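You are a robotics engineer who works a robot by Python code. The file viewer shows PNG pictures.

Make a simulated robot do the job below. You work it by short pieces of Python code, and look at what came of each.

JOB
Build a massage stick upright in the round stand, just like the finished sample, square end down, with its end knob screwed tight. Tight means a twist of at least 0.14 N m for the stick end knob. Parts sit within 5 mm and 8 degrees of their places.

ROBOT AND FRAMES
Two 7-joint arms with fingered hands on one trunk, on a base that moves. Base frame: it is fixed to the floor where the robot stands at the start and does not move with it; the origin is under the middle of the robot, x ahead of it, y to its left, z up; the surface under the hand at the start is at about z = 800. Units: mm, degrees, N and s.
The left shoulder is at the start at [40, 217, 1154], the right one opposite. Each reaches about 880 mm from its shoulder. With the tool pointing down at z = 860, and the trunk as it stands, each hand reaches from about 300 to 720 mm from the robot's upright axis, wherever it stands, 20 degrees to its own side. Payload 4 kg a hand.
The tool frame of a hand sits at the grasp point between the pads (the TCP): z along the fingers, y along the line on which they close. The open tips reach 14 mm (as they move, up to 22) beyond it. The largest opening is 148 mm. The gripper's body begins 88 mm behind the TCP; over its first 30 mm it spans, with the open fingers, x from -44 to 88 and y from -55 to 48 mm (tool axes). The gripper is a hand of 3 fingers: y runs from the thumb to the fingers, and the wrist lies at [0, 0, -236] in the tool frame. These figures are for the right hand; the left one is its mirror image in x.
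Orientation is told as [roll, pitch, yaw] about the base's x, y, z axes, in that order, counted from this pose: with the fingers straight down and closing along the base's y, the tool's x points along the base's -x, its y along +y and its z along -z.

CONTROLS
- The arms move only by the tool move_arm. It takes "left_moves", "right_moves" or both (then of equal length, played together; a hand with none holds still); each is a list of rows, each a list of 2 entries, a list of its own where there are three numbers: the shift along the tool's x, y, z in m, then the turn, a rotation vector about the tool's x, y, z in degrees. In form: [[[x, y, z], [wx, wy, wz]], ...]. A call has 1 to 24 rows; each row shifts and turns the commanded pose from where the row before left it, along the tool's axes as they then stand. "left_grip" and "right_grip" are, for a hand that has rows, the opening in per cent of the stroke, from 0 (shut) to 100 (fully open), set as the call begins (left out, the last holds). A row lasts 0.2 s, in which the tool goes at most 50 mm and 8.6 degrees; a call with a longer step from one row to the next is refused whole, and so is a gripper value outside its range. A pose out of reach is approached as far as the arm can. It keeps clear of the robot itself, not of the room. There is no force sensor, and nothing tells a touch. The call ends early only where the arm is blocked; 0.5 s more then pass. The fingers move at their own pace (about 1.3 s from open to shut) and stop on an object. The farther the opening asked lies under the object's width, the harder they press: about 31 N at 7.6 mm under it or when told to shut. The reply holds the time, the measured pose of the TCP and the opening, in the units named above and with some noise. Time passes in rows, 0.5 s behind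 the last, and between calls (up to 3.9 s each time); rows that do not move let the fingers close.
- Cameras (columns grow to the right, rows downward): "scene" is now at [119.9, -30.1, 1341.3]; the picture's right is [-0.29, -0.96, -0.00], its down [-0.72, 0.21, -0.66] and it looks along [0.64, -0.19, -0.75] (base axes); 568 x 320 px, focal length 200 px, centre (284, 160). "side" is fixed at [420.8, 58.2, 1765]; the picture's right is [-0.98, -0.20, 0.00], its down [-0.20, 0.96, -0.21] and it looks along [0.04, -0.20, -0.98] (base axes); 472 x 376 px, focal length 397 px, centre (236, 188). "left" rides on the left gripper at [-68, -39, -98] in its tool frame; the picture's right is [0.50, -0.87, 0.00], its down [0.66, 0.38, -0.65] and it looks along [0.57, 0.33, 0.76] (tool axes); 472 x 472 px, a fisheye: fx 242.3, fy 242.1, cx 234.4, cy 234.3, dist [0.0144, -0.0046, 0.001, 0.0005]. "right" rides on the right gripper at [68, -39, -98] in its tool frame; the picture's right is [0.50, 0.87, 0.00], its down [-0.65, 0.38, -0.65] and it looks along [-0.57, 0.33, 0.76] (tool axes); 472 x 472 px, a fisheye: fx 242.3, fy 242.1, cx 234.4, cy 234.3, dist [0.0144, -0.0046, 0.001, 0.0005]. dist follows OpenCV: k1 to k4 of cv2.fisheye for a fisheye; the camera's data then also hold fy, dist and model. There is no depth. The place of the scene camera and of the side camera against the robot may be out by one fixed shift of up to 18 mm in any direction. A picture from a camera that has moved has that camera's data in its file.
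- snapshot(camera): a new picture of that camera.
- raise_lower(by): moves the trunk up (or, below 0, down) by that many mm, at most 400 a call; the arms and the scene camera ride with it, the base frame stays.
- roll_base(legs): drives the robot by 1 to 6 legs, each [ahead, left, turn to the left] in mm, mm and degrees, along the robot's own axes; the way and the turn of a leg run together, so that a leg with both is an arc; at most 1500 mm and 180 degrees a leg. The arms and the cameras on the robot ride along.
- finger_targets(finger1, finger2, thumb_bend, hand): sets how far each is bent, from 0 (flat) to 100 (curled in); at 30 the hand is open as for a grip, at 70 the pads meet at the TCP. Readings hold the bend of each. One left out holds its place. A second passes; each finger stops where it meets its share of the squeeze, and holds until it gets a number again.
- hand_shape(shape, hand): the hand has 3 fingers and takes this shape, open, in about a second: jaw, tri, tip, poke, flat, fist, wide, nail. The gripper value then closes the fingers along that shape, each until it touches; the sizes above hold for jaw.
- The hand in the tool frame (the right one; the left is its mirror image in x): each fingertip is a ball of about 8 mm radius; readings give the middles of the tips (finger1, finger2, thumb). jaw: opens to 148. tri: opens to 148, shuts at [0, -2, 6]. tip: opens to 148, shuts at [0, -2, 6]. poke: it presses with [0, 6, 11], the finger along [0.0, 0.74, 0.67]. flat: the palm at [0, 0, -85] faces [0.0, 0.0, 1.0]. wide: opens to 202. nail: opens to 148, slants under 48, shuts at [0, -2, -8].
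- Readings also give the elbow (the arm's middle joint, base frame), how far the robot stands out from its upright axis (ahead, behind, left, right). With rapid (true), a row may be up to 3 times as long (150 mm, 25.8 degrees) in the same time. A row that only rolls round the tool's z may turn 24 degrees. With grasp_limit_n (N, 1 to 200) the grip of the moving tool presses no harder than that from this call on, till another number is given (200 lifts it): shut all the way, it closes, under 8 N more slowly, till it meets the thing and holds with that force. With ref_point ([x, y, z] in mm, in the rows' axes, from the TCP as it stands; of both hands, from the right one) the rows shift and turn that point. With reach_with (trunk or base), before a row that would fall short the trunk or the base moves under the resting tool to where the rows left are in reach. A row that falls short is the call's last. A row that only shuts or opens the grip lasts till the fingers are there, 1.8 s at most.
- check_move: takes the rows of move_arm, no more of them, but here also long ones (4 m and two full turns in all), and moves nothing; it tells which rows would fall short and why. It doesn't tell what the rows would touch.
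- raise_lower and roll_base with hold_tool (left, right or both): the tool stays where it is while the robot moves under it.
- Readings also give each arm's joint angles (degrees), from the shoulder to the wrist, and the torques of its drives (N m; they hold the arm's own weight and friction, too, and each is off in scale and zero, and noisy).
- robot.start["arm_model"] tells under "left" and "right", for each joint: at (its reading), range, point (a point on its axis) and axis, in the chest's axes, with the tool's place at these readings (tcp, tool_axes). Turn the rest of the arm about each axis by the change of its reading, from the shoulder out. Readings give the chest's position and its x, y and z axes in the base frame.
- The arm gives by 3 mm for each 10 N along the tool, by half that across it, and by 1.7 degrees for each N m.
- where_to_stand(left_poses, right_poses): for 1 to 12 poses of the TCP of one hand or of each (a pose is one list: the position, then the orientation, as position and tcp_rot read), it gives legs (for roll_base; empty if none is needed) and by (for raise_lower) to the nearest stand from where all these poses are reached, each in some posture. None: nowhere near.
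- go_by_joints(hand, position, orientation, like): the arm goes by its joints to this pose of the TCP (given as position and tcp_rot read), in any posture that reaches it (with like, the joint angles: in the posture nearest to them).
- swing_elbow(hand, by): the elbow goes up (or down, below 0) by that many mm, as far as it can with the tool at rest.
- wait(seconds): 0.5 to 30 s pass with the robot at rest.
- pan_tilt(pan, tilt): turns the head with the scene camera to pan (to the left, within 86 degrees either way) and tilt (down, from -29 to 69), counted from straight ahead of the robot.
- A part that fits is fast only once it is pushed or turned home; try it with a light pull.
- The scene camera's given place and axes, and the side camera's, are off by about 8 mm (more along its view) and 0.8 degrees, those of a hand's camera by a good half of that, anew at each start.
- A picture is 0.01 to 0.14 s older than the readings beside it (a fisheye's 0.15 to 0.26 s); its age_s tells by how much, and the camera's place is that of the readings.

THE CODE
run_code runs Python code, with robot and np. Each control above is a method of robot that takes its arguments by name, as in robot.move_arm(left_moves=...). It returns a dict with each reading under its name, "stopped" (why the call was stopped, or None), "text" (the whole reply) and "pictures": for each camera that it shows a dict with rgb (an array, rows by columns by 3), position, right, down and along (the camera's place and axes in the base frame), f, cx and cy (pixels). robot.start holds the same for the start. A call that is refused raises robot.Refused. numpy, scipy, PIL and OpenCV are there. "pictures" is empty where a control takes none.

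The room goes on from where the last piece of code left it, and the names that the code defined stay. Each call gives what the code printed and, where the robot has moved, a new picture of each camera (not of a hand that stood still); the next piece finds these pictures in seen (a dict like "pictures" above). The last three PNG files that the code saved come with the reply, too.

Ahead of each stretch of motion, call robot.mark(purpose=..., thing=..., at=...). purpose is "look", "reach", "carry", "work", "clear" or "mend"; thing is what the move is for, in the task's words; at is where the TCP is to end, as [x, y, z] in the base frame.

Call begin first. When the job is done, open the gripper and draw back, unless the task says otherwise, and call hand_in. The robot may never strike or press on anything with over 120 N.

Request:
begin()

```text
The code runs in /workdir/runs/start0.
t: 0.0
left_position: [620.4, 71.1, 1079.1]
left_tcp_rot: [0.1, -0.1, 0.1]
left_grip_width: 148.1
left_shape: jaw
left_bend: [30.0, 30.0, 30.0]
left_fingertips: [[-70.9, 41.0, 6.1], [71.1, 40.6, 6.6], [0.3, -82.5, 5.9]]
left_joint angles: [109.0, 6.3, -98.9, 46.6, -113.3, 121.2, -91.2]
left_joint torques: [24.29, 0.7, 2.48, -3.9, -0.23, 0.12, 0.14]
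left_elbow: [388.0, 226.5, 1268.9]
right_position: [403.7, -330.5, 1117.0]
right_tcp_rot: [0.1, 0.1, 0.0]
right_grip_width: 148.1
right_shape: jaw
right_bend: [30.0, 30.0, 30.0]
right_fingertips: [[70.5, 41.4, 6.2], [-70.6, 41.5, 6.0], [-0.6, -82.3, 5.5]]
right_joint angles: [112.4, 60.3, -80.3, 109.6, -129.0, 148.3, 84.2]
right_joint torques: [13.09, -3.23, 6.58, -1.43, 0.01, -0.04, 0.08]
right_elbow: [228.1, -517.3, 1237.7]
trunk travel left (down, up): [-325.0, 181.0]
robot x, y, heading: [0.2, -1.8, -0.1]
stands out: [716.0, 276.0, 299.0, 592.0]
chest position: [5.9, -1.8, 1154.4]
chest axes: [[1.0, 0.0, -0.0047], [0.0, 1.0, 0.0015], [0.0047, -0.0015, 1.0]]
head pan, tilt: [-16.7, 48.1]
at 0 s; pictures: scene, right, left, side
```

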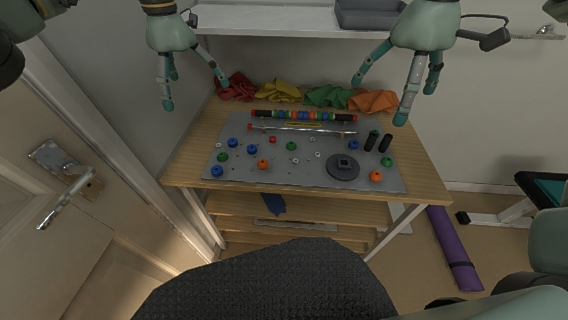

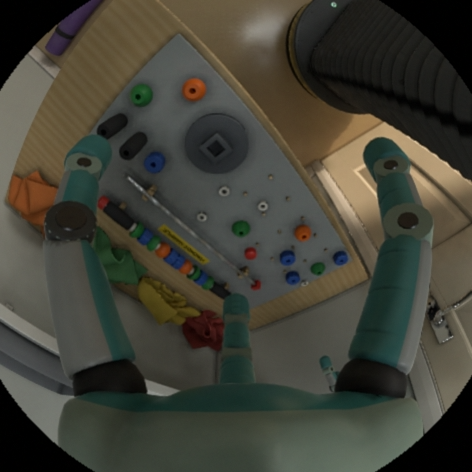

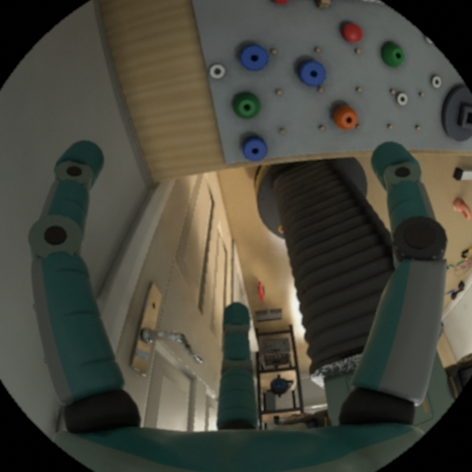

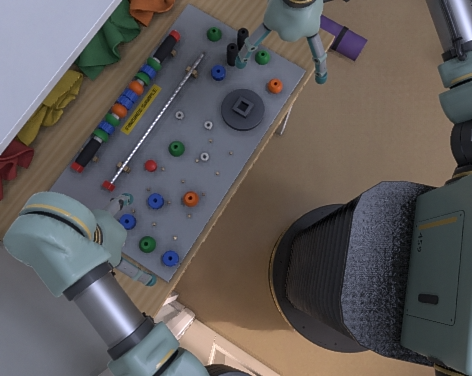

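```python
from PIL import Image
import cv2, json
print(robot.start.keys())
for k,p in robot.start['pictures'].items():
    print(k,{a:(b if a!='rgb' else b.shape) for a,b in p.items()})
print(robot.start['arm_model'])
def crop(p,box,s,name):
    im=Image.fromarray(p['rgb'] if isinstance(p,dict) else p).crop(box)
    im=im.resize((int(im.width*s),int(im.height*s)),Image.BICUBIC); im.save(name); return im
P=robot.start['pictures']
crop(P['side'],(40,0,320,300),4,'a.png')
crop(P['scene'],(190,90,420,210),6,'b.png')
crop(P['right'],(80,50,370,340),4,'c.png')
```

```text
dict_keys(['stopped', 'text', 't', 'left_position', 'left_tcp_rot', 'left_grip_width', 'left_shape', 'left_bend', 'left_fingertips', 'left_joint angles', 'left_joint torques', 'left_elbow', 'right_position', 'right_tcp_rot', 'right_grip_width', 'right_shape', 'right_bend', 'right_fingertips', 'right_joint angles', 'right_joint torques', 'right_elbow', 'trunk travel left (down, up)', 'robot x, y, heading', 'stands out', 'chest position', 'chest axes', 'head pan, tilt', 'pictures', 'arm_model'])
scene {'position': array([ 119.9,  -30.1, 1341.3]), 'right': array([-2.869e-01, -9.580e-01, -1.000e-04]), 'down': array([-0.7165,  0.2146, -0.6637]), 'along': array([ 0.6359, -0.1903, -0.748 ]), 'f': 199.9, 'cx': 284.0, 'cy': 160.0, 'age_s': 0.048, 'rgb': (320, 568, 3)}
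right {'position': array([ 334.6, -369.9, 1215.3]), 'right': array([-0.4996,  0.8663,  0.0018]), 'down': array([0.6561, 0.3772, 0.6536]), 'along': array([ 0.5656,  0.3277, -0.7568]), 'f': 242.3, 'cx': 234.4, 'cy': 234.3, 'fy': 242.1, 'dist': array([ 0.0144, -0.0046,  0.001 ,  0.0005]), 'model': 'fisheye', 'age_s': 0.205, 'rgb': (472, 472, 3)}
left {'position': array([ 689.8,   30.7, 1176.3]), 'right': array([-0.4988, -0.8667,  0.0011]), 'down': array([-0.6543,  0.3774,  0.6553]), 'along': array([-0.5684,  0.3261, -0.7554]), 'f': 242.3, 'cx': 234.4, 'cy': 234.3, 'fy': 242.1, 'dist': array([ 0.0144, -0.0046,  0.001 ,  0.0005]), 'model': 'fisheye', 'age_s': 0.232, 'rgb': (472, 472, 3)}
side {'position': array([ 420.8,   58.2, 1765. ]), 'right': array([-0.9791, -0.2034,  0.    ]), 'down': array([-0.199 ,  0.958 , -0.2063]), 'along': array([ 0.042 , -0.202 , -0.9785]), 'f': 397.1, 'cx': 236.0, 'cy': 188.0, 'age_s': 0.052, 'rgb': (376, 472, 3)}
{'left': {'at': [109.02, 6.25, -98.88, 46.65, -113.32, 121.16, -91.22], 'range': [[-66.0, 170.0], [-23.0, 147.0], [-147.0, 147.0], [2.0, 144.0], [-164.0, 164.0], [-164.0, 164.0], [-172.0, 172.0]], 'point': [[34.6, 148.1, 0.8], [34.6, 218.3, 0.7], [137.4, 230.3, 36.6], [381.8, 228.7, 117.3], [466.3, 194.6, 139.7], [608.9, 73.8, 167.3], [609.4, 73.7, 112.3]], 'axis': [[0.0, -1.0, 0.0015], [-0.3303, 0.0014, 0.9439], [-0.9383, -0.1094, -0.3282], [0.3105, 0.152, -0.9383], [-0.755, 0.6392, -0.1463], [-0.0248, 0.8671, 0.4976], [-0.0088, 0.0028, 1.0]], 'slides': [False, False, False, False, False, False, False], 'tcp': [611.0, 73.2, -68.3], 'tool_axes': [[-1.0, -0.0022, -0.0088], [-0.0022, 1.0, -0.0028], [0.0088, -0.0028, -1.0]]}, 'right': {'at': [112.36, 60.27, -80.34, 109.61, -129.02, 148.33, 84.22], 'range': [[-66.0, 170.0], [-23.0, 147.0],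 [-147.0, 147.0], [2.0, 144.0], [-164.0, 164.0], [-164.0, 164.0], [-172.0, 172.0]], 'point': [[34.6, -144.7, 1.2], [34.6, -214.8, 1.3], [84.7, -309.9, 22.4], [223.5, -517.2, 86.0], [290.9, -469.9, 131.1], [391.0, -327.8, 205.0], [391.5, -327.9, 150.0]], 'axis': [[0.0, -1.0, 0.0015], [0.3848, -0.0014, -0.923], [0.4577, -0.8681, 0.1921], [-0.5139, -0.0819, 0.8539], [0.5299, 0.7525, 0.391], [0.0913, 0.8607, -0.5009], [0.0082, -0.0017, -1.0]], 'slides': [False, False, False, False, False, False, False], 'tcp': [393.0, -328.2, -30.7], 'tool_axes': [[-1.0, -0.0001, -0.0082], [-0.0001, 1.0, -0.0017], [0.0082, -0.0017, -1.0]]}}
at 0 s; pictures: a.png, b.png, c.png
```

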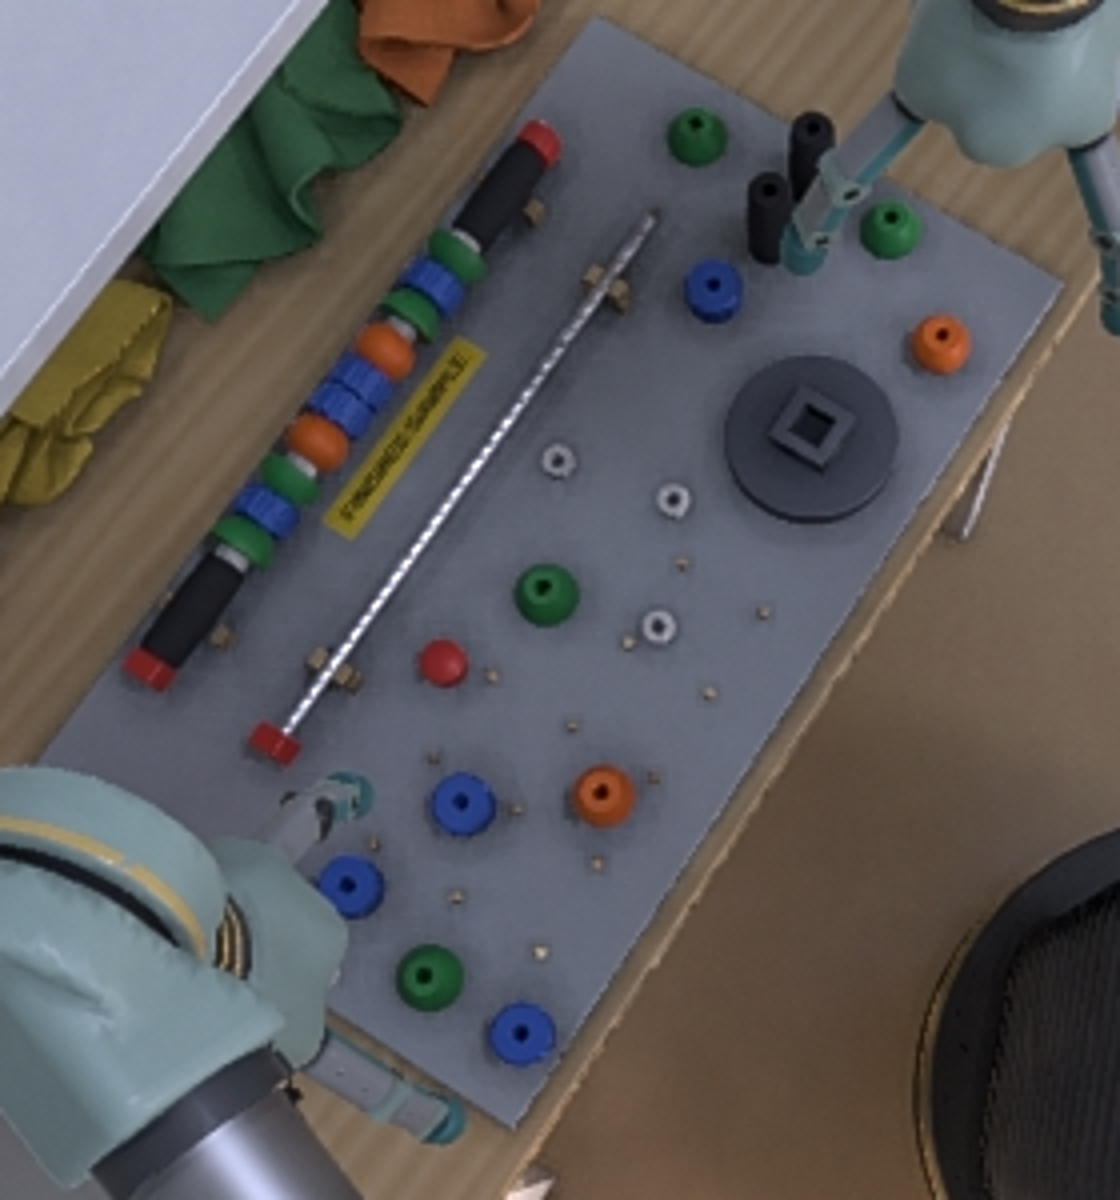

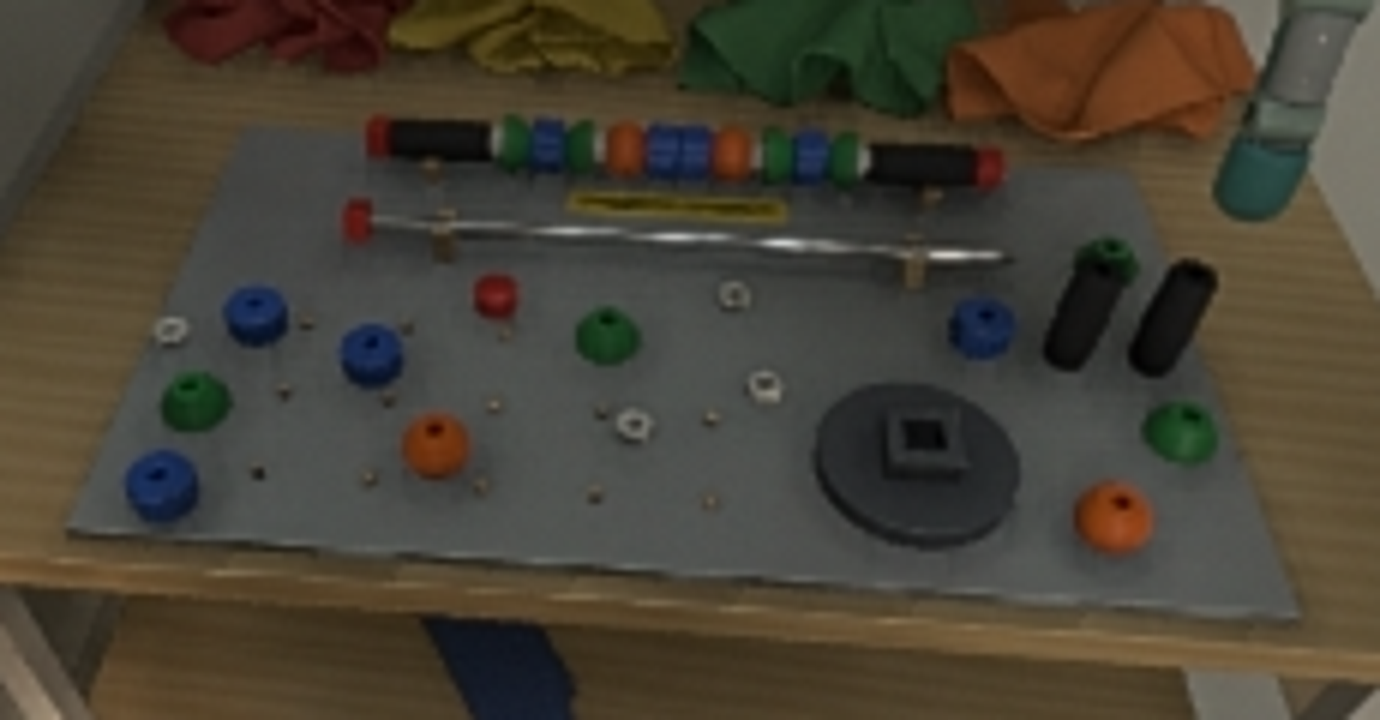

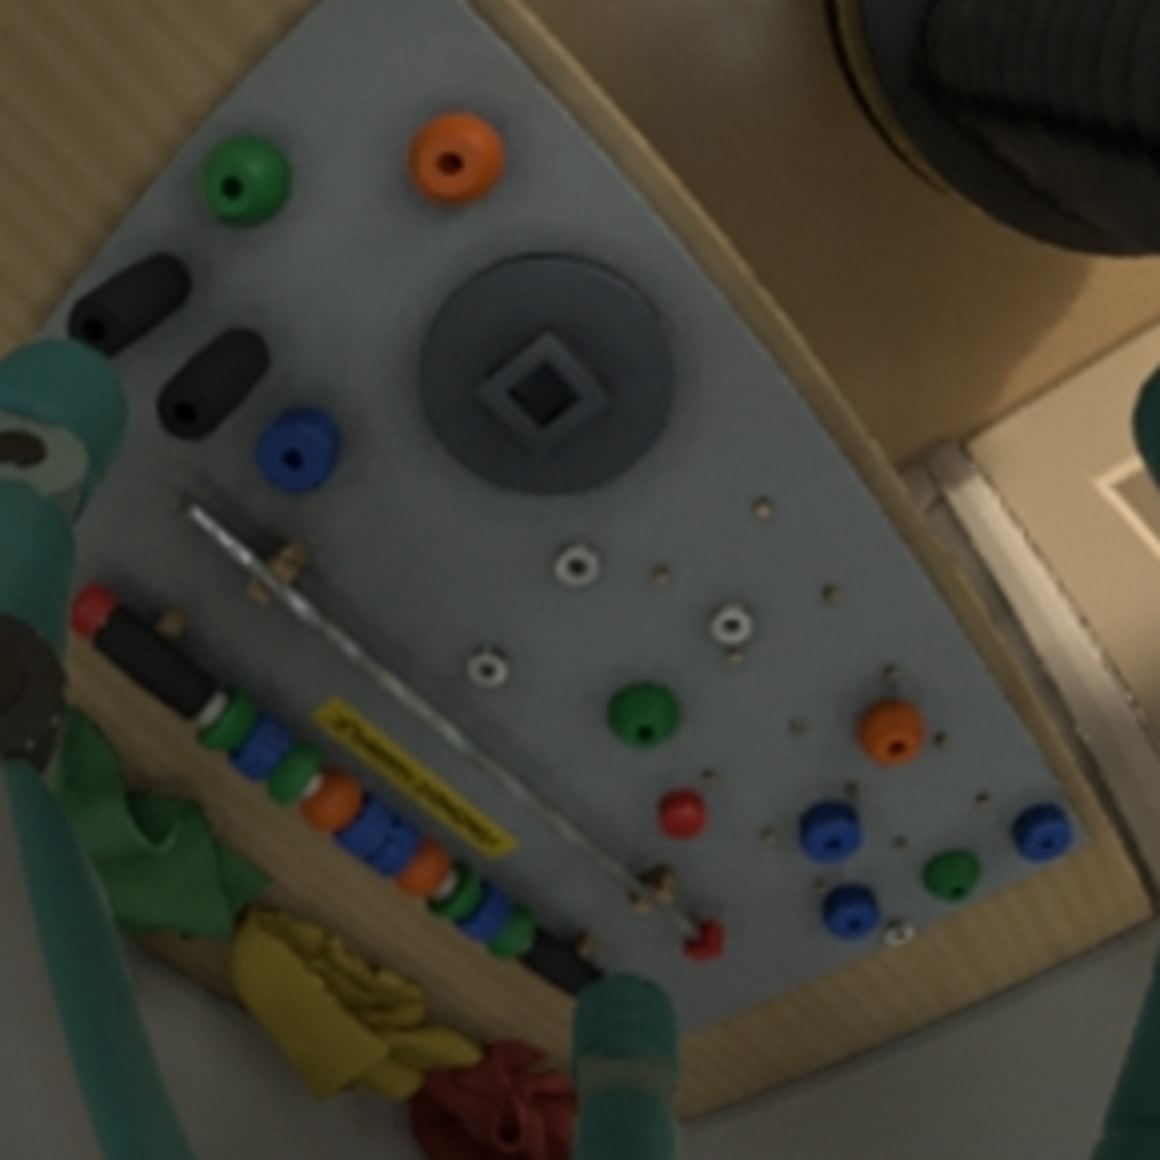

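```python
def snap(cam,n=1):
    ps=[]
    for i in range(n):
        r=robot.snapshot(camera=cam)
        p=r['pictures'][cam] if 'pictures' in r else r
        ps.append(p)
    q=dict(ps[-1]); q['rgb']=np.clip(np.mean([p['rgb'].astype(float) for p in ps],0)+.5,0,255).astype(np.uint8)
    q['rgbf']=np.mean([p['rgb'].astype(float) for p in ps],0)
    for k in ['position','right','down','along']:
        q[k]=np.mean([p[k] for p in ps],0)
    return q
r=robot.snapshot(camera='side'); print(r.keys()); print(r['text'])
S0={c:snap(c,6) for c in ['side','scene','right','left']}
def rotcrop(p,c,ang,w,h,s,name,gain=1.0):
    M=cv2.getRotationMatrix2D(c,ang,s); M[:,2]+=np.array([w/2,h/2])-np.array(c)
    im=cv2.warpAffine(p['rgbf'].astype(np.float32),M,(w,h),flags=cv2.INTER_LANCZOS4)
    Image.fromarray(np.clip(im*gain,0,255).astype(np.uint8)).save(name)
rotcrop(S0['side'],(128,102),-53.5,1600,500,9,'a.png',1.3)
rotcrop(S0['scene'],(304,115),3,1600,400,14,'b.png',1.7)
rotcrop(S0['right'],(165,251),38,1600,500,9,'c.png',1.8)
```

```text
dict_keys(['stopped', 'text', 'taken', 'pictures'])
taken
at 0 s; pictures: a.png, b.png, c.png
```

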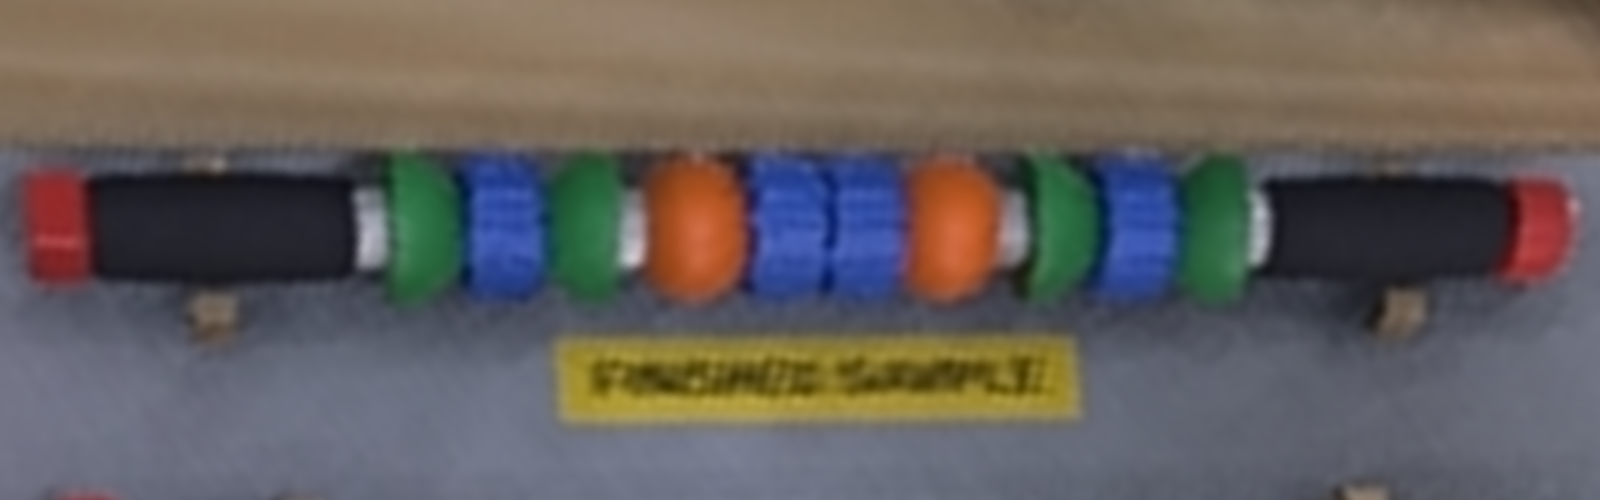

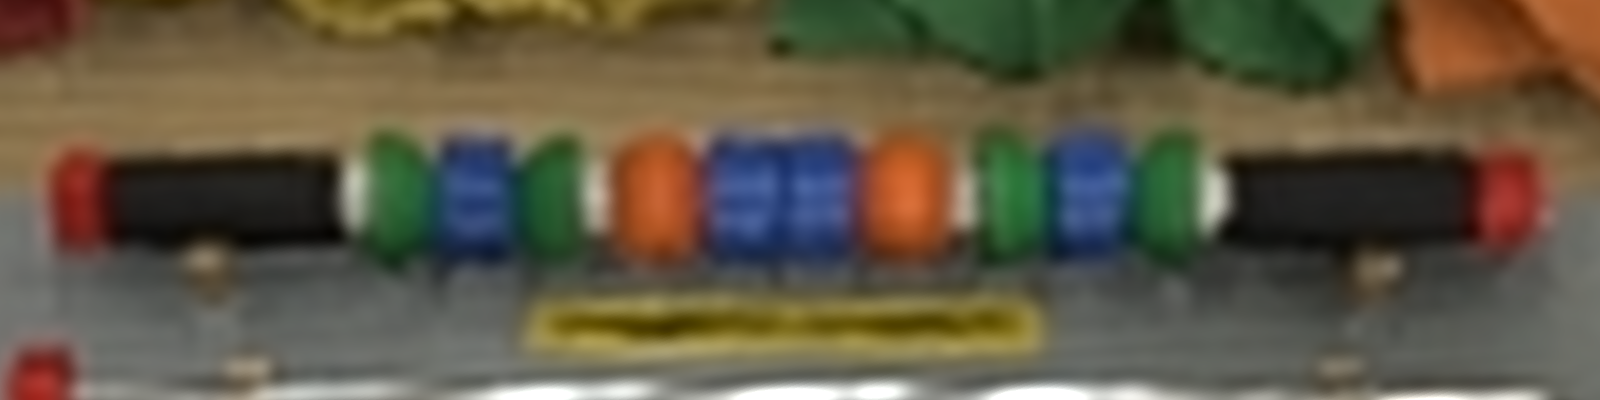

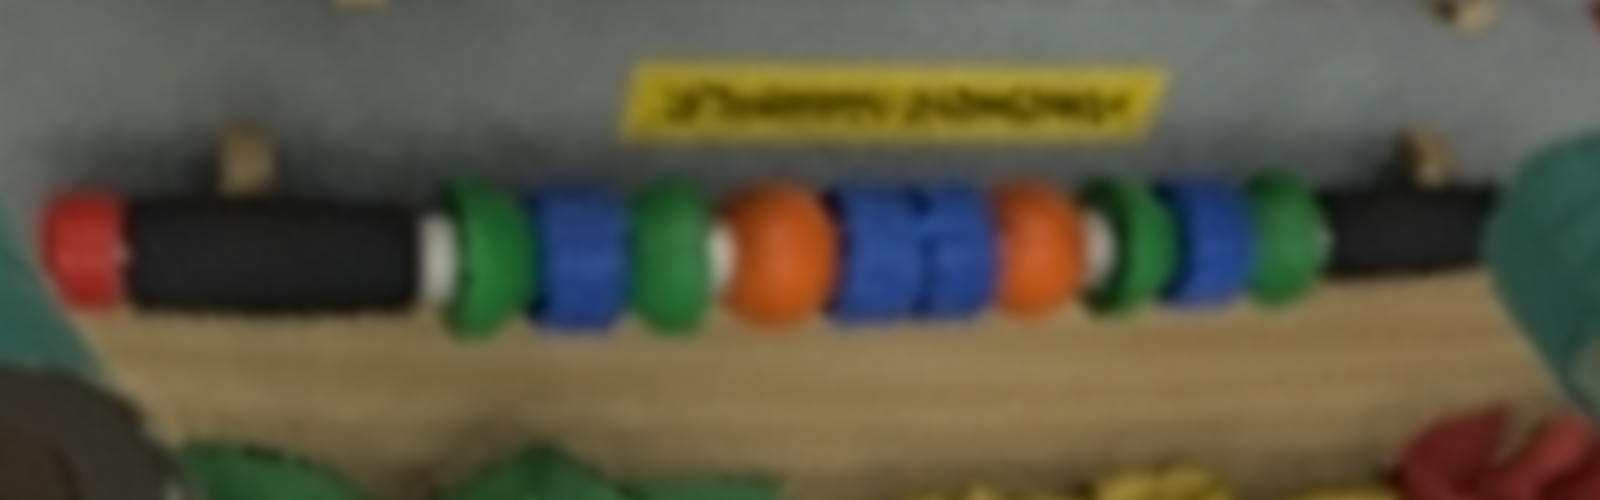

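```python
from scipy.spatial.transform import Rotation as Rot
from scipy.optimize import least_squares
np.set_printoptions(precision=2,suppress=True,linewidth=160)
def camR(p): 
    R=np.array([p['right'],p['down'],p['along']],float).T
    u,s,vt=np.linalg.svd(R); return u@vt
def proj_c(p,Xc):
    Xc=np.atleast_2d(Xc)
    if p.get('model')=='fisheye':
        r=np.hypot(Xc[:,0],Xc[:,1])+1e-12; th=np.arctan2(r,Xc[:,2]); k=p['dist']
        td=th*(1+k[0]*th**2+k[1]*th**4+k[2]*th**6+k[3]*th**8)
        return np.c_[p['cx']+p['f']*td*Xc[:,0]/r,p['cy']+p['fy']*td*Xc[:,1]/r]
    return np.c_[p['cx']+p['f']*Xc[:,0]/Xc[:,2],p['cy']+p['f']*Xc[:,1]/Xc[:,2]]
def proj(p,X):
    return proj_c(p,(np.atleast_2d(X)-p['position'])@camR(p))
def ray_c(p,uv):
    uv=np.atleast_2d(uv).astype(float)
    if p.get('model')=='fisheye':
        x=(uv[:,0]-p['cx'])/p['f']; y=(uv[:,1]-p['cy'])/p['fy']; td=np.hypot(x,y)+1e-12; th=td.copy(); k=p['dist']
        for i in range(10): th=td/(1+k[0]*th**2+k[1]*th**4+k[2]*th**6+k[3]*th**8)
        d=np.c_[np.sin(th)*x/td,np.sin(th)*y/td,np.cos(th)]
    else:
        d=np.c_[(uv[:,0]-p['cx'])/p['f'],(uv[:,1]-p['cy'])/p['f'],np.ones(len(uv))]; d/=np.linalg.norm(d,axis=1)[:,None]
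    return d
def ray(p,uv): return ray_c(p,uv)@camR(p).T
def onz(p,uv,z):
    d=ray(p,uv); return (p['position']+d*((z-p['position'][2])/d[:,2])[:,None]).squeeze()
def tri(obs):
    A=np.zeros((3,3)); b=np.zeros(3)
    for p,uv in obs:
        d=ray(p,uv)[0]; M=np.eye(3)-np.outer(d,d); A+=M; b+=M@p['position']
    X=np.linalg.solve(A,b); return X,[ (proj(p,X)[0]-uv) for p,uv in obs]
def zoom(p,box,s,name,gain=1.0,gamma=1.0,marks=None,grid=10):
    x0,y0,x1,y1=box
    src=p['rgbf'] if 'rgbf' in p else p['rgb']
    M=np.array([[s,0,-s*x0],[0,s,-s*y0]],float)
    im=cv2.warpAffine(src.astype(np.float32),M,(int((x1-x0)*s),int((y1-y0)*s)),flags=cv2.INTER_CUBIC)
    im=np.clip(255*(np.clip(im*gain,0,255)/255)**gamma,0,255).astype(np.uint8).copy()
    if grid:
        for x in range(int(np.ceil(x0/grid))*grid,int(x1),grid):
            cv2.line(im,(int((x-x0)*s),0),(int((x-x0)*s),6),(255,255,0),1); cv2.putText(im,str(x),(int((x-x0)*s)-10,18),0,0.35,(255,255,0),1)
        for y in range(int(np.ceil(y0/grid))*grid,int(y1),grid):
            cv2.line(im,(0,int((y-y0)*s)),(6,int((y-y0)*s)),(255,255,0),1); cv2.putText(im,str(y),(8,int((y-y0)*s)+4),0,0.35,(255,255,0),1)
    if marks is not None:
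        for m in np.atleast_2d(marks):
            cv2.circle(im,(int(round((m[0]-x0)*s*16)),int(round((m[1]-y0)*s*16))),24,(255,0,255),-1,cv2.LINE_AA,4)
    if name: Image.fromarray(im).save(name)
    return im
zoom(S0['left'],(190,0,472,180),5,'a.png',1.5)
zoom(S0['left'],(0,0,472,472),2,'b.png',1.5,grid=20)
zoom(S0['scene'],(100,0,568,320),3,'c.png',1.5,grid=20)
```

```text
at 0 s; pictures: a.png, b.png, c.png
```

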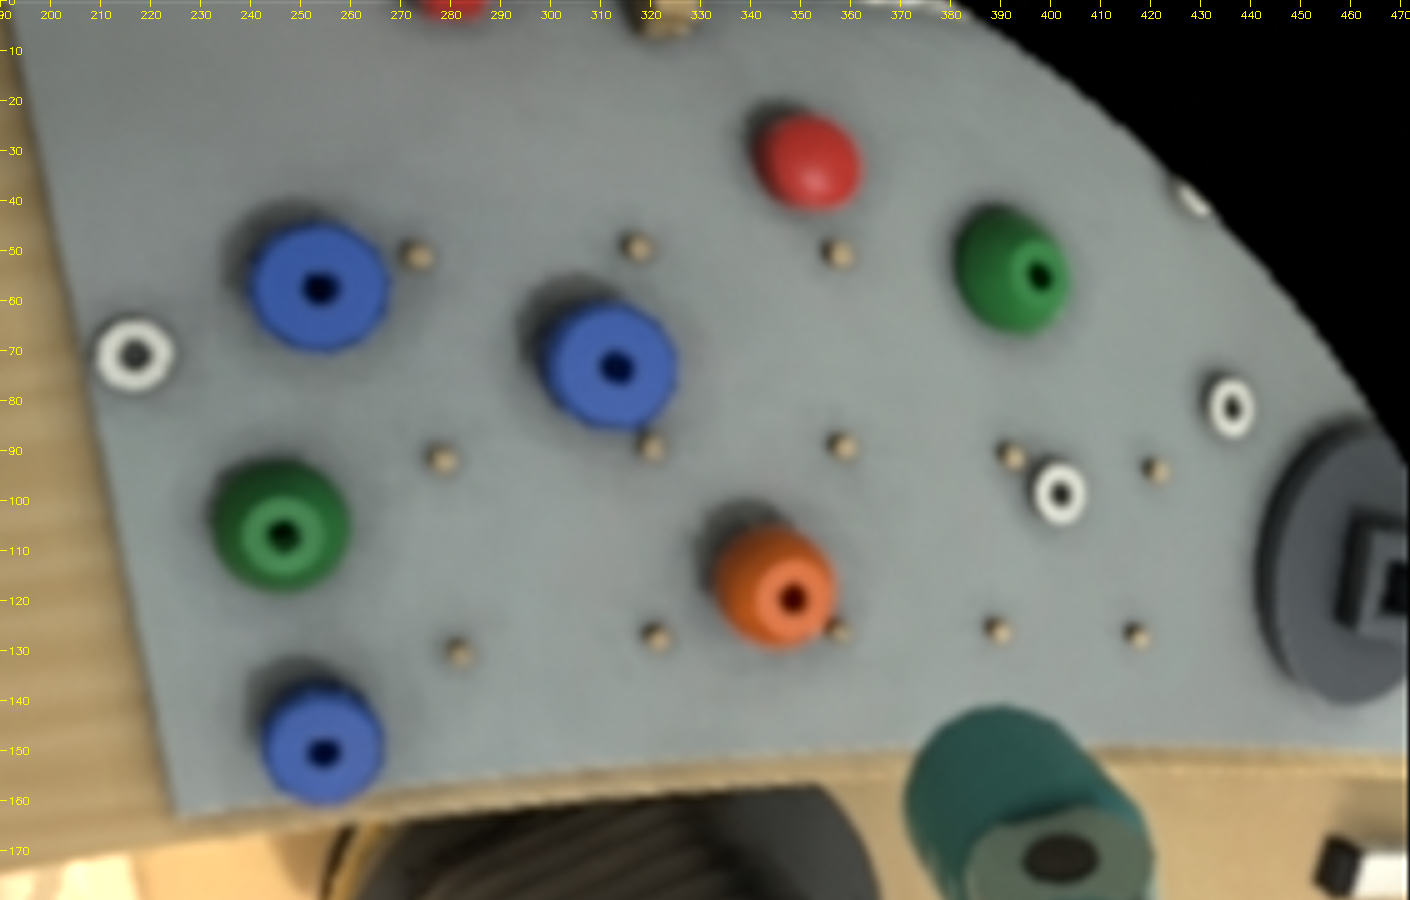

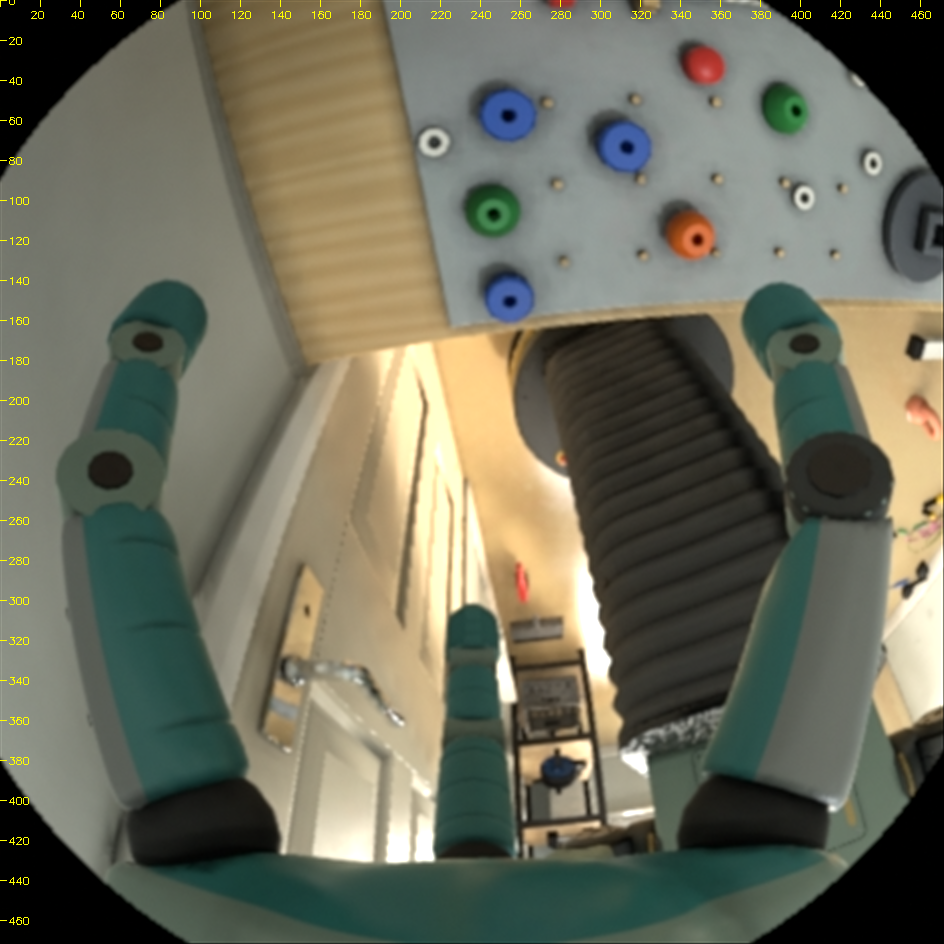

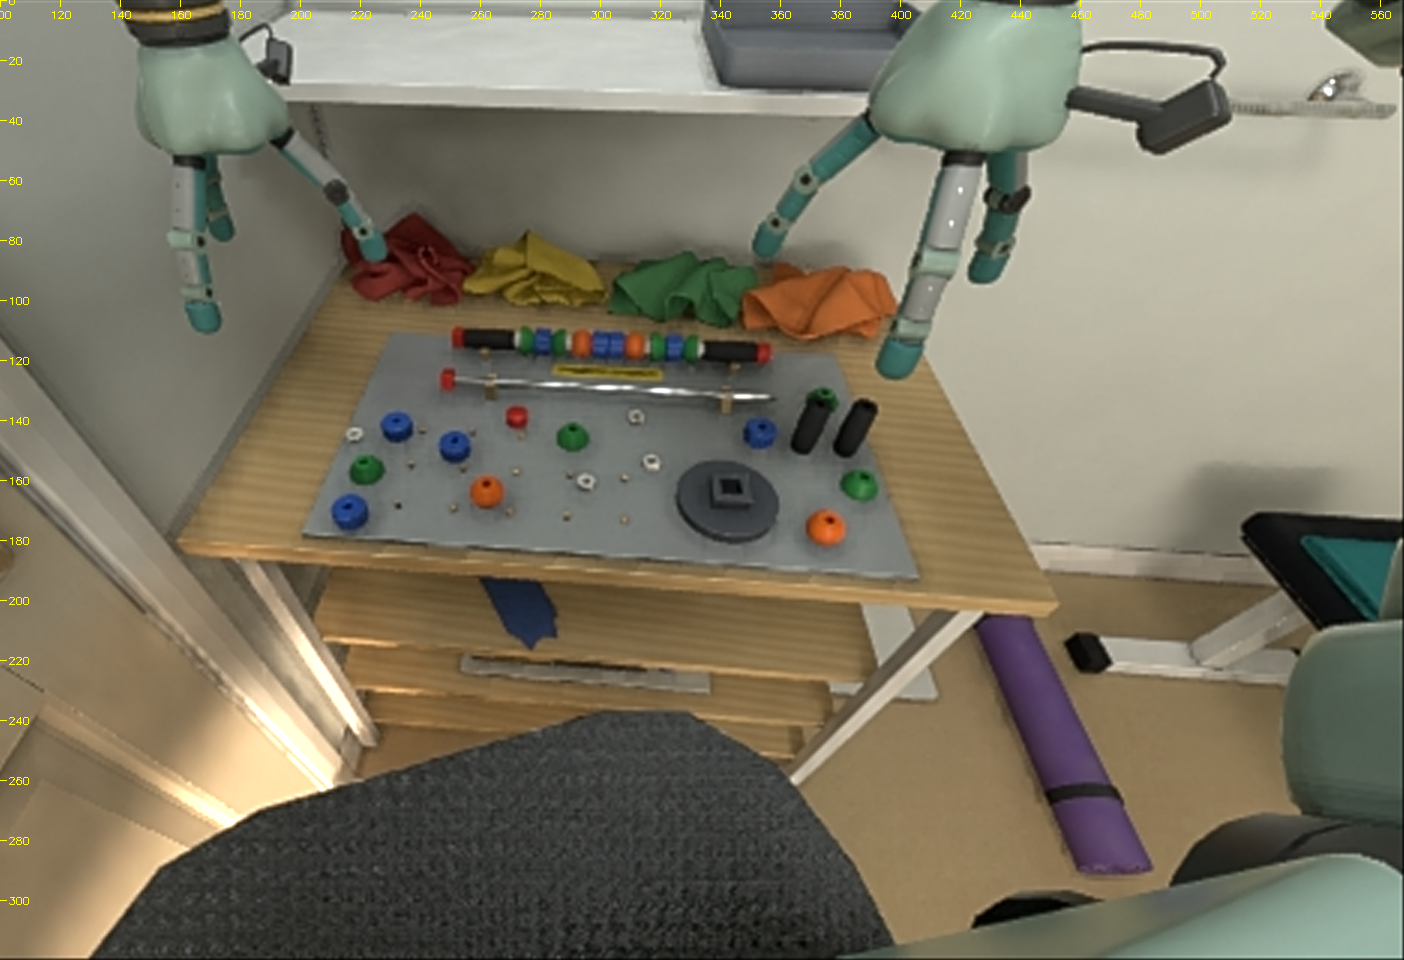

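```python
def refine(p,uv,r,dark=True,ch=None,it=5):
    im=p['rgbf'] if 'rgbf' in p else p['rgb'].astype(float)
    g=im.max(2) if ch is None else im[:,:,ch]
    s=6; uv=np.array(uv,float)
    for i in range(it):
        n=int(np.ceil(r*s)); xs=np.arange(-n,n+1)/s
        X,Y=np.meshgrid(xs,xs)
        v=cv2.remap(g.astype(np.float32),(X+uv[0]).astype(np.float32),(Y+uv[1]).astype(np.float32),cv2.INTER_CUBIC)
        m=np.hypot(X,Y)<=r
        if not dark: v=-v
        lo=v[m].min(); hi=np.percentile(v[m],70)
        w=np.clip((lo+hi)/2+0.1*(hi-lo)-v,0,None)*m
        uv=uv+np.array([(w*X).sum(),(w*Y).sum()])/w.sum()
    return uv
sd=lambda X,Y:(40+X/4-.5,Y/4-.5)
sc=lambda X,Y:(190+X/6-.5,90+Y/6-.5)
rr=lambda X,Y:(80+X/4-.5,50+Y/4-.5)
ll=lambda X,Y:(190+X/5,Y/5)
F={
'G4':dict(side=sd(698,125),scene=sc(1108,248)),
'K1':dict(side=sd(768,188),scene=sc(1101,269),right=rr(184,411)),
'K2':dict(side=sd(812,128),scene=sc(1193,270),right=rr(92,327)),
'G3':dict(side=sd(890,218),scene=sc(1190,415),right=rr(232,186)),
'O2':dict(side=sd(942,334),scene=sc(1121,502),right=rr(450,162)),
'B4':dict(side=sd(713,286),scene=sc(988,314),right=rr(293,457)),
'W1':dict(side=sd(558,460),scene=sc(734,294),right=rr(487,670)),
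'W2':dict(side=sd(673,499),scene=sc(765,384),right=rr(577,567),left=ll(1232,407)),
'W3':dict(side=sd(658,626),scene=sc(633,424),right=rr(731,625),left=ll(1061,493)),
'W4':dict(scene=sc(170,329),left=ll(135,355)),
'G2':dict(side=sd(543,587),scene=sc(608,317),right=rr(646,732),left=ll(1040,275)),
'B2':dict(side=sd(461,802),scene=sc(371,342),right=rr(834,841),left=ll(617,368)),
'B1':dict(side=sd(347,885),scene=sc(254,302),right=rr(855,921),left=ll(321,288)),
'O1':dict(side=sd(601,792),scene=sc(435,429),right=rr(898,746),left=ll(794,598)),
'G1':dict(side=sd(424,975),scene=sc(189,385),right=rr(958,888),left=ll(284,535)),
'B3':dict(side=sd(521,1033),scene=sc(158,473),right=rr(1052,840),left=ll(324,753)),
}
rad=dict(side=2.6,scene=2.0,right=3.2,left=4.5)
OB={}
for n,d in F.items():
    OB[n]={c:refine(S0[c],uv,rad[c]*(0.8 if n[0]=='W' else 1)) for c,uv in d.items()}
    X,e=tri([(S0[c],uv) for c,uv in OB[n].items()])
    print(n,X,{c:np.round(OB[n][c]-np.array(d[c]),1).tolist() for c in d},np.round(e,1).tolist())
```

```text
G4 [ 604.25 -545.51  824.9 ] {'side': [-0.5, -0.4], 'scene': [0.7, -0.1]} [[1.0, -1.6], [-1.3, 0.3]]
K1 [ 528.97 -460.31  889.51] {'side': [0.4, 0.5], 'scene': [0.3, 0.1], 'right': [0.3, 0.4]} [[3.9, 2.2], [-2.6, 0.4], [-7.5, 2.9]]
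K2 [ 511.23 -507.37  889.26] {'side': [0.4, -0.0], 'scene': [0.6, 0.6], 'right': [0.5, 0.6]} [[3.9, 2.1], [-3.2, 0.5], [-8.0, 2.6]]
G3 [ 453.96 -486.25  840.79] {'side': [0.4, -0.1], 'scene': [0.3, 0.1], 'right': [-0.0, 0.4]} [[4.2, 2.2], [-2.9, -0.3], [-7.2, 2.0]]
O2 [ 406.63 -407.71  851.98] {'side': [0.1, 0.2], 'scene': [0.3, 0.1], 'right': [0.7, -0.0]} [[4.6, 2.1], [-2.5, -1.0], [-6.7, 1.8]]
B4 [ 556.4  -417.67  841.29] {'side': [0.2, -0.3], 'scene': [-0.2, 0.2], 'right': [0.0, 0.6]} [[3.9, 1.9], [-2.2, 0.3], [-6.3, 2.7]]
W1 [ 629.51 -287.85  827.14] {'side': [0.1, 0.3], 'scene': [0.2, 0.2], 'right': [0.1, 0.2]} [[3.5, 1.6], [-1.5, 0.4], [-4.9, 2.7]]
W2 [ 551.3  -275.16  827.69] {'side': [0.1, 0.2], 'scene': [0.0, -0.1], 'right': [0.0, 0.1], 'left': [0.0, 0.2]} [[4.1, 2.6], [-1.5, 0.7], [-3.8, 2.5], [2.5, -2.3]]
W3 [ 542.77 -193.03  827.55] {'side': [0.1, 0.2], 'scene': [0.5, 0.0], 'right': [0.2, 0.1], 'left': [-0.1, 0.2]} [[4.1, 2.6], [-1.3, 0.7], [-3.2, 2.8], [2.7, -2.8]]
W4 [688.24  53.29 838.25] {'scene': [-0.0, 0.1], 'left': [0.1, 0.1]} [[-1.1, 0.2], [2.4, -1.6]]
G2 [ 615.52 -199.6   839.47] {'side': [0.1, -0.0], 'scene': [-0.1, 0.4], 'right': [-0.2, 0.3], 'left': [-0.1, 0.3]} [[3.8, 2.8], [-1.1, 1.1], [-3.2, 2.9], [2.9, -3.2]]
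B2 [632.16 -60.31 842.5 ] {'side': [0.3, 0.2], 'scene': [0.1, 0.2], 'right': [-0.2, 0.9], 'left': [-0.2, -0.1]} [[3.4, 2.6], [-0.9, 1.3], [-2.2, 3.1], [3.4, -4.1]]
B1 [684.89   0.79 843.45] {'side': [0.3, 0.1], 'scene': [0.1, 0.2], 'right': [-0.2, 0.8], 'left': [-0.3, 0.1]} [[3.4, 2.6], [-0.7, 1.3], [-1.8, 3.1], [3.0, -4.9]]
O1 [551.82 -81.78 848.17] {'side': [0.2, 0.2], 'scene': [-0.0, 0.1], 'right': [-0.3, 0.4], 'left': [-0.2, 0.1]} [[3.5, 2.7], [-0.7, 1.0], [-2.3, 3.2], [3.1, -3.4]]
G1 [629.24  42.87 841.7 ] {'side': [0.2, 0.2], 'scene': [-0.0, 0.2], 'right': [-0.2, 1.0], 'left': [-0.2, -0.2]} [[3.2, 2.8], [-0.1, 1.0], [-1.6, 3.2], [2.3, -3.9]]
B3 [566.81  63.44 843.03] {'side': [0.2, 0.2], 'scene': [-0.0, 0.4], 'right': [-1.2, 1.0], 'left': [-0.0, -0.1]} [[3.0, 2.8], [0.1, 0.8], [-1.4, 3.3], [2.3, -3.6]]
at 0 s; pictures: none, as the robot has not moved
```

```python
def adj(p,d):
    q=dict(p); R=camR(p)@Rot.from_rotvec(np.radians(d[3:])).as_matrix()
    q['position']=p['position']+d[:3]; q['right'],q['down'],q['along']=R.T
    return q
cams=['side','scene','right','left']; names=list(OB)
X0=np.array([tri([(S0[c],uv) for c,uv in OB[n].items()])[0] for n in names])
sig=dict(side=[10,10,12,.6,.6,.6],scene=[10,10,12,.6,.6,.6],right=[3,3,3,.35,.35,.35],left=[3,3,3,.35,.35,.35])
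def res(x):
    D=x[:24].reshape(4,6); X=x[24:].reshape(-1,3); out=[]
    Q={c:adj(S0[c],D[i]) for i,c in enumerate(cams)}
    for j,n in enumerate(names):
        for c,uv in OB[n].items(): out+=list((proj(Q[c],X[j])[0]-uv)/0.25)
    for i,c in enumerate(cams): out+=list(D[i]/sig[c])
    for t in 'GBWOK':
        z=[X[j,2] for j,n in enumerate(names) if n[0]==t]; out+=list((np.array(z)-np.mean(z))/0.3)
    return np.array(out)
s=least_squares(res,np.r_[np.zeros(24),X0.ravel()],loss='soft_l1')
D=s.x[:24].reshape(4,6); XP=dict(zip(names,s.x[24:].reshape(-1,3)))
print(D, s.cost)
Q0={c:adj(S0[c],D[i]) for i,c in enumerate(cams)}
for n in names: print(n,XP[n],np.round([proj(Q0[c],XP[n])[0]-uv for c,uv in OB[n].items()],1).tolist())
zoom(Q0['right'],(110,100,270,220),8,'a.png',2.2,0.8)
zoom(Q0['side'],(170,20,290,140),9,'b.png',1.6,0.8)
zoom(Q0['side'],(60,130,190,210),9,'c.png',1.4,0.9)
```

```text
[[ -8.53   3.48   1.04  -0.66   0.24   0.22]
 [  0.99   6.79 -16.35   0.02  -0.22  -0.44]
 [  0.56  -0.15   2.97   0.04   0.12   0.02]
 [ -0.05  -0.67  -1.85   0.06  -0.47  -0.12]] 9.89217522095559
G4 [ 586.71 -518.46  833.07] [[-0.1, 0.1], [0.1, 0.1]]
K1 [ 523.49 -451.38  884.77] [[0.0, 0.1], [0.2, -0.2], [0.0, 0.0]]
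K2 [ 505.72 -497.83  884.85] [[-0.1, 0.1], [-0.1, -0.0], [-0.1, -0.1]]
G3 [ 449.58 -478.66  833.06] [[0.0, -0.0], [-0.1, 0.0], [-0.0, -0.0]]
O2 [ 402.52 -401.04  841.03] [[0.2, 0.1], [-0.1, -0.0], [-0.1, 0.0]]
B4 [ 551.42 -409.27  834.93] [[0.0, -0.1], [0.0, 0.0], [0.1, 0.0]]
W1 [ 624.62 -279.23  820.52] [[-0.0, -0.2], [-0.1, -0.1], [0.1, -0.1]]
W2 [ 548.08 -268.47  820.56] [[-0.0, -0.1], [0.1, 0.0], [0.1, -0.0], [-0.1, -0.0]]
W3 [ 539.24 -186.13  820.52] [[0.2, -0.1], [-0.0, -0.0], [-0.0, 0.1], [-0.1, -0.0]]
W4 [689.57  59.8  820.53] [[0.1, -0.0], [-0.0, 0.0]]
G2 [ 612.11 -192.92  833.  ] [[-0.0, 0.2], [0.3, 0.0], [-0.0, 0.1], [0.0, 0.0]]
B2 [628.93 -53.21 834.95] [[-0.1, -0.0], [-0.2, 0.1], [0.0, -0.0], [0.1, 0.0]]
B1 [682.22   8.19 835.  ] [[0.1, 0.1], [-0.2, 0.1], [-0.0, -0.1], [0.0, -0.1]]
O1 [547.97 -74.81 841.  ] [[-0.0, -0.1], [0.1, 0.1], [-0.0, 0.1], [-0.0, 0.1]]
G1 [626.13  50.39 833.07] [[-0.0, 0.0], [0.1, -0.1], [-0.1, -0.1], [-0.1, 0.1]]
B3 [562.83  71.44 834.91] [[-0.0, 0.0], [-0.1, -0.0], [0.1, 0.0], [0.1, -0.0]]
at 0 s; pictures: a.png, b.png, c.png
```

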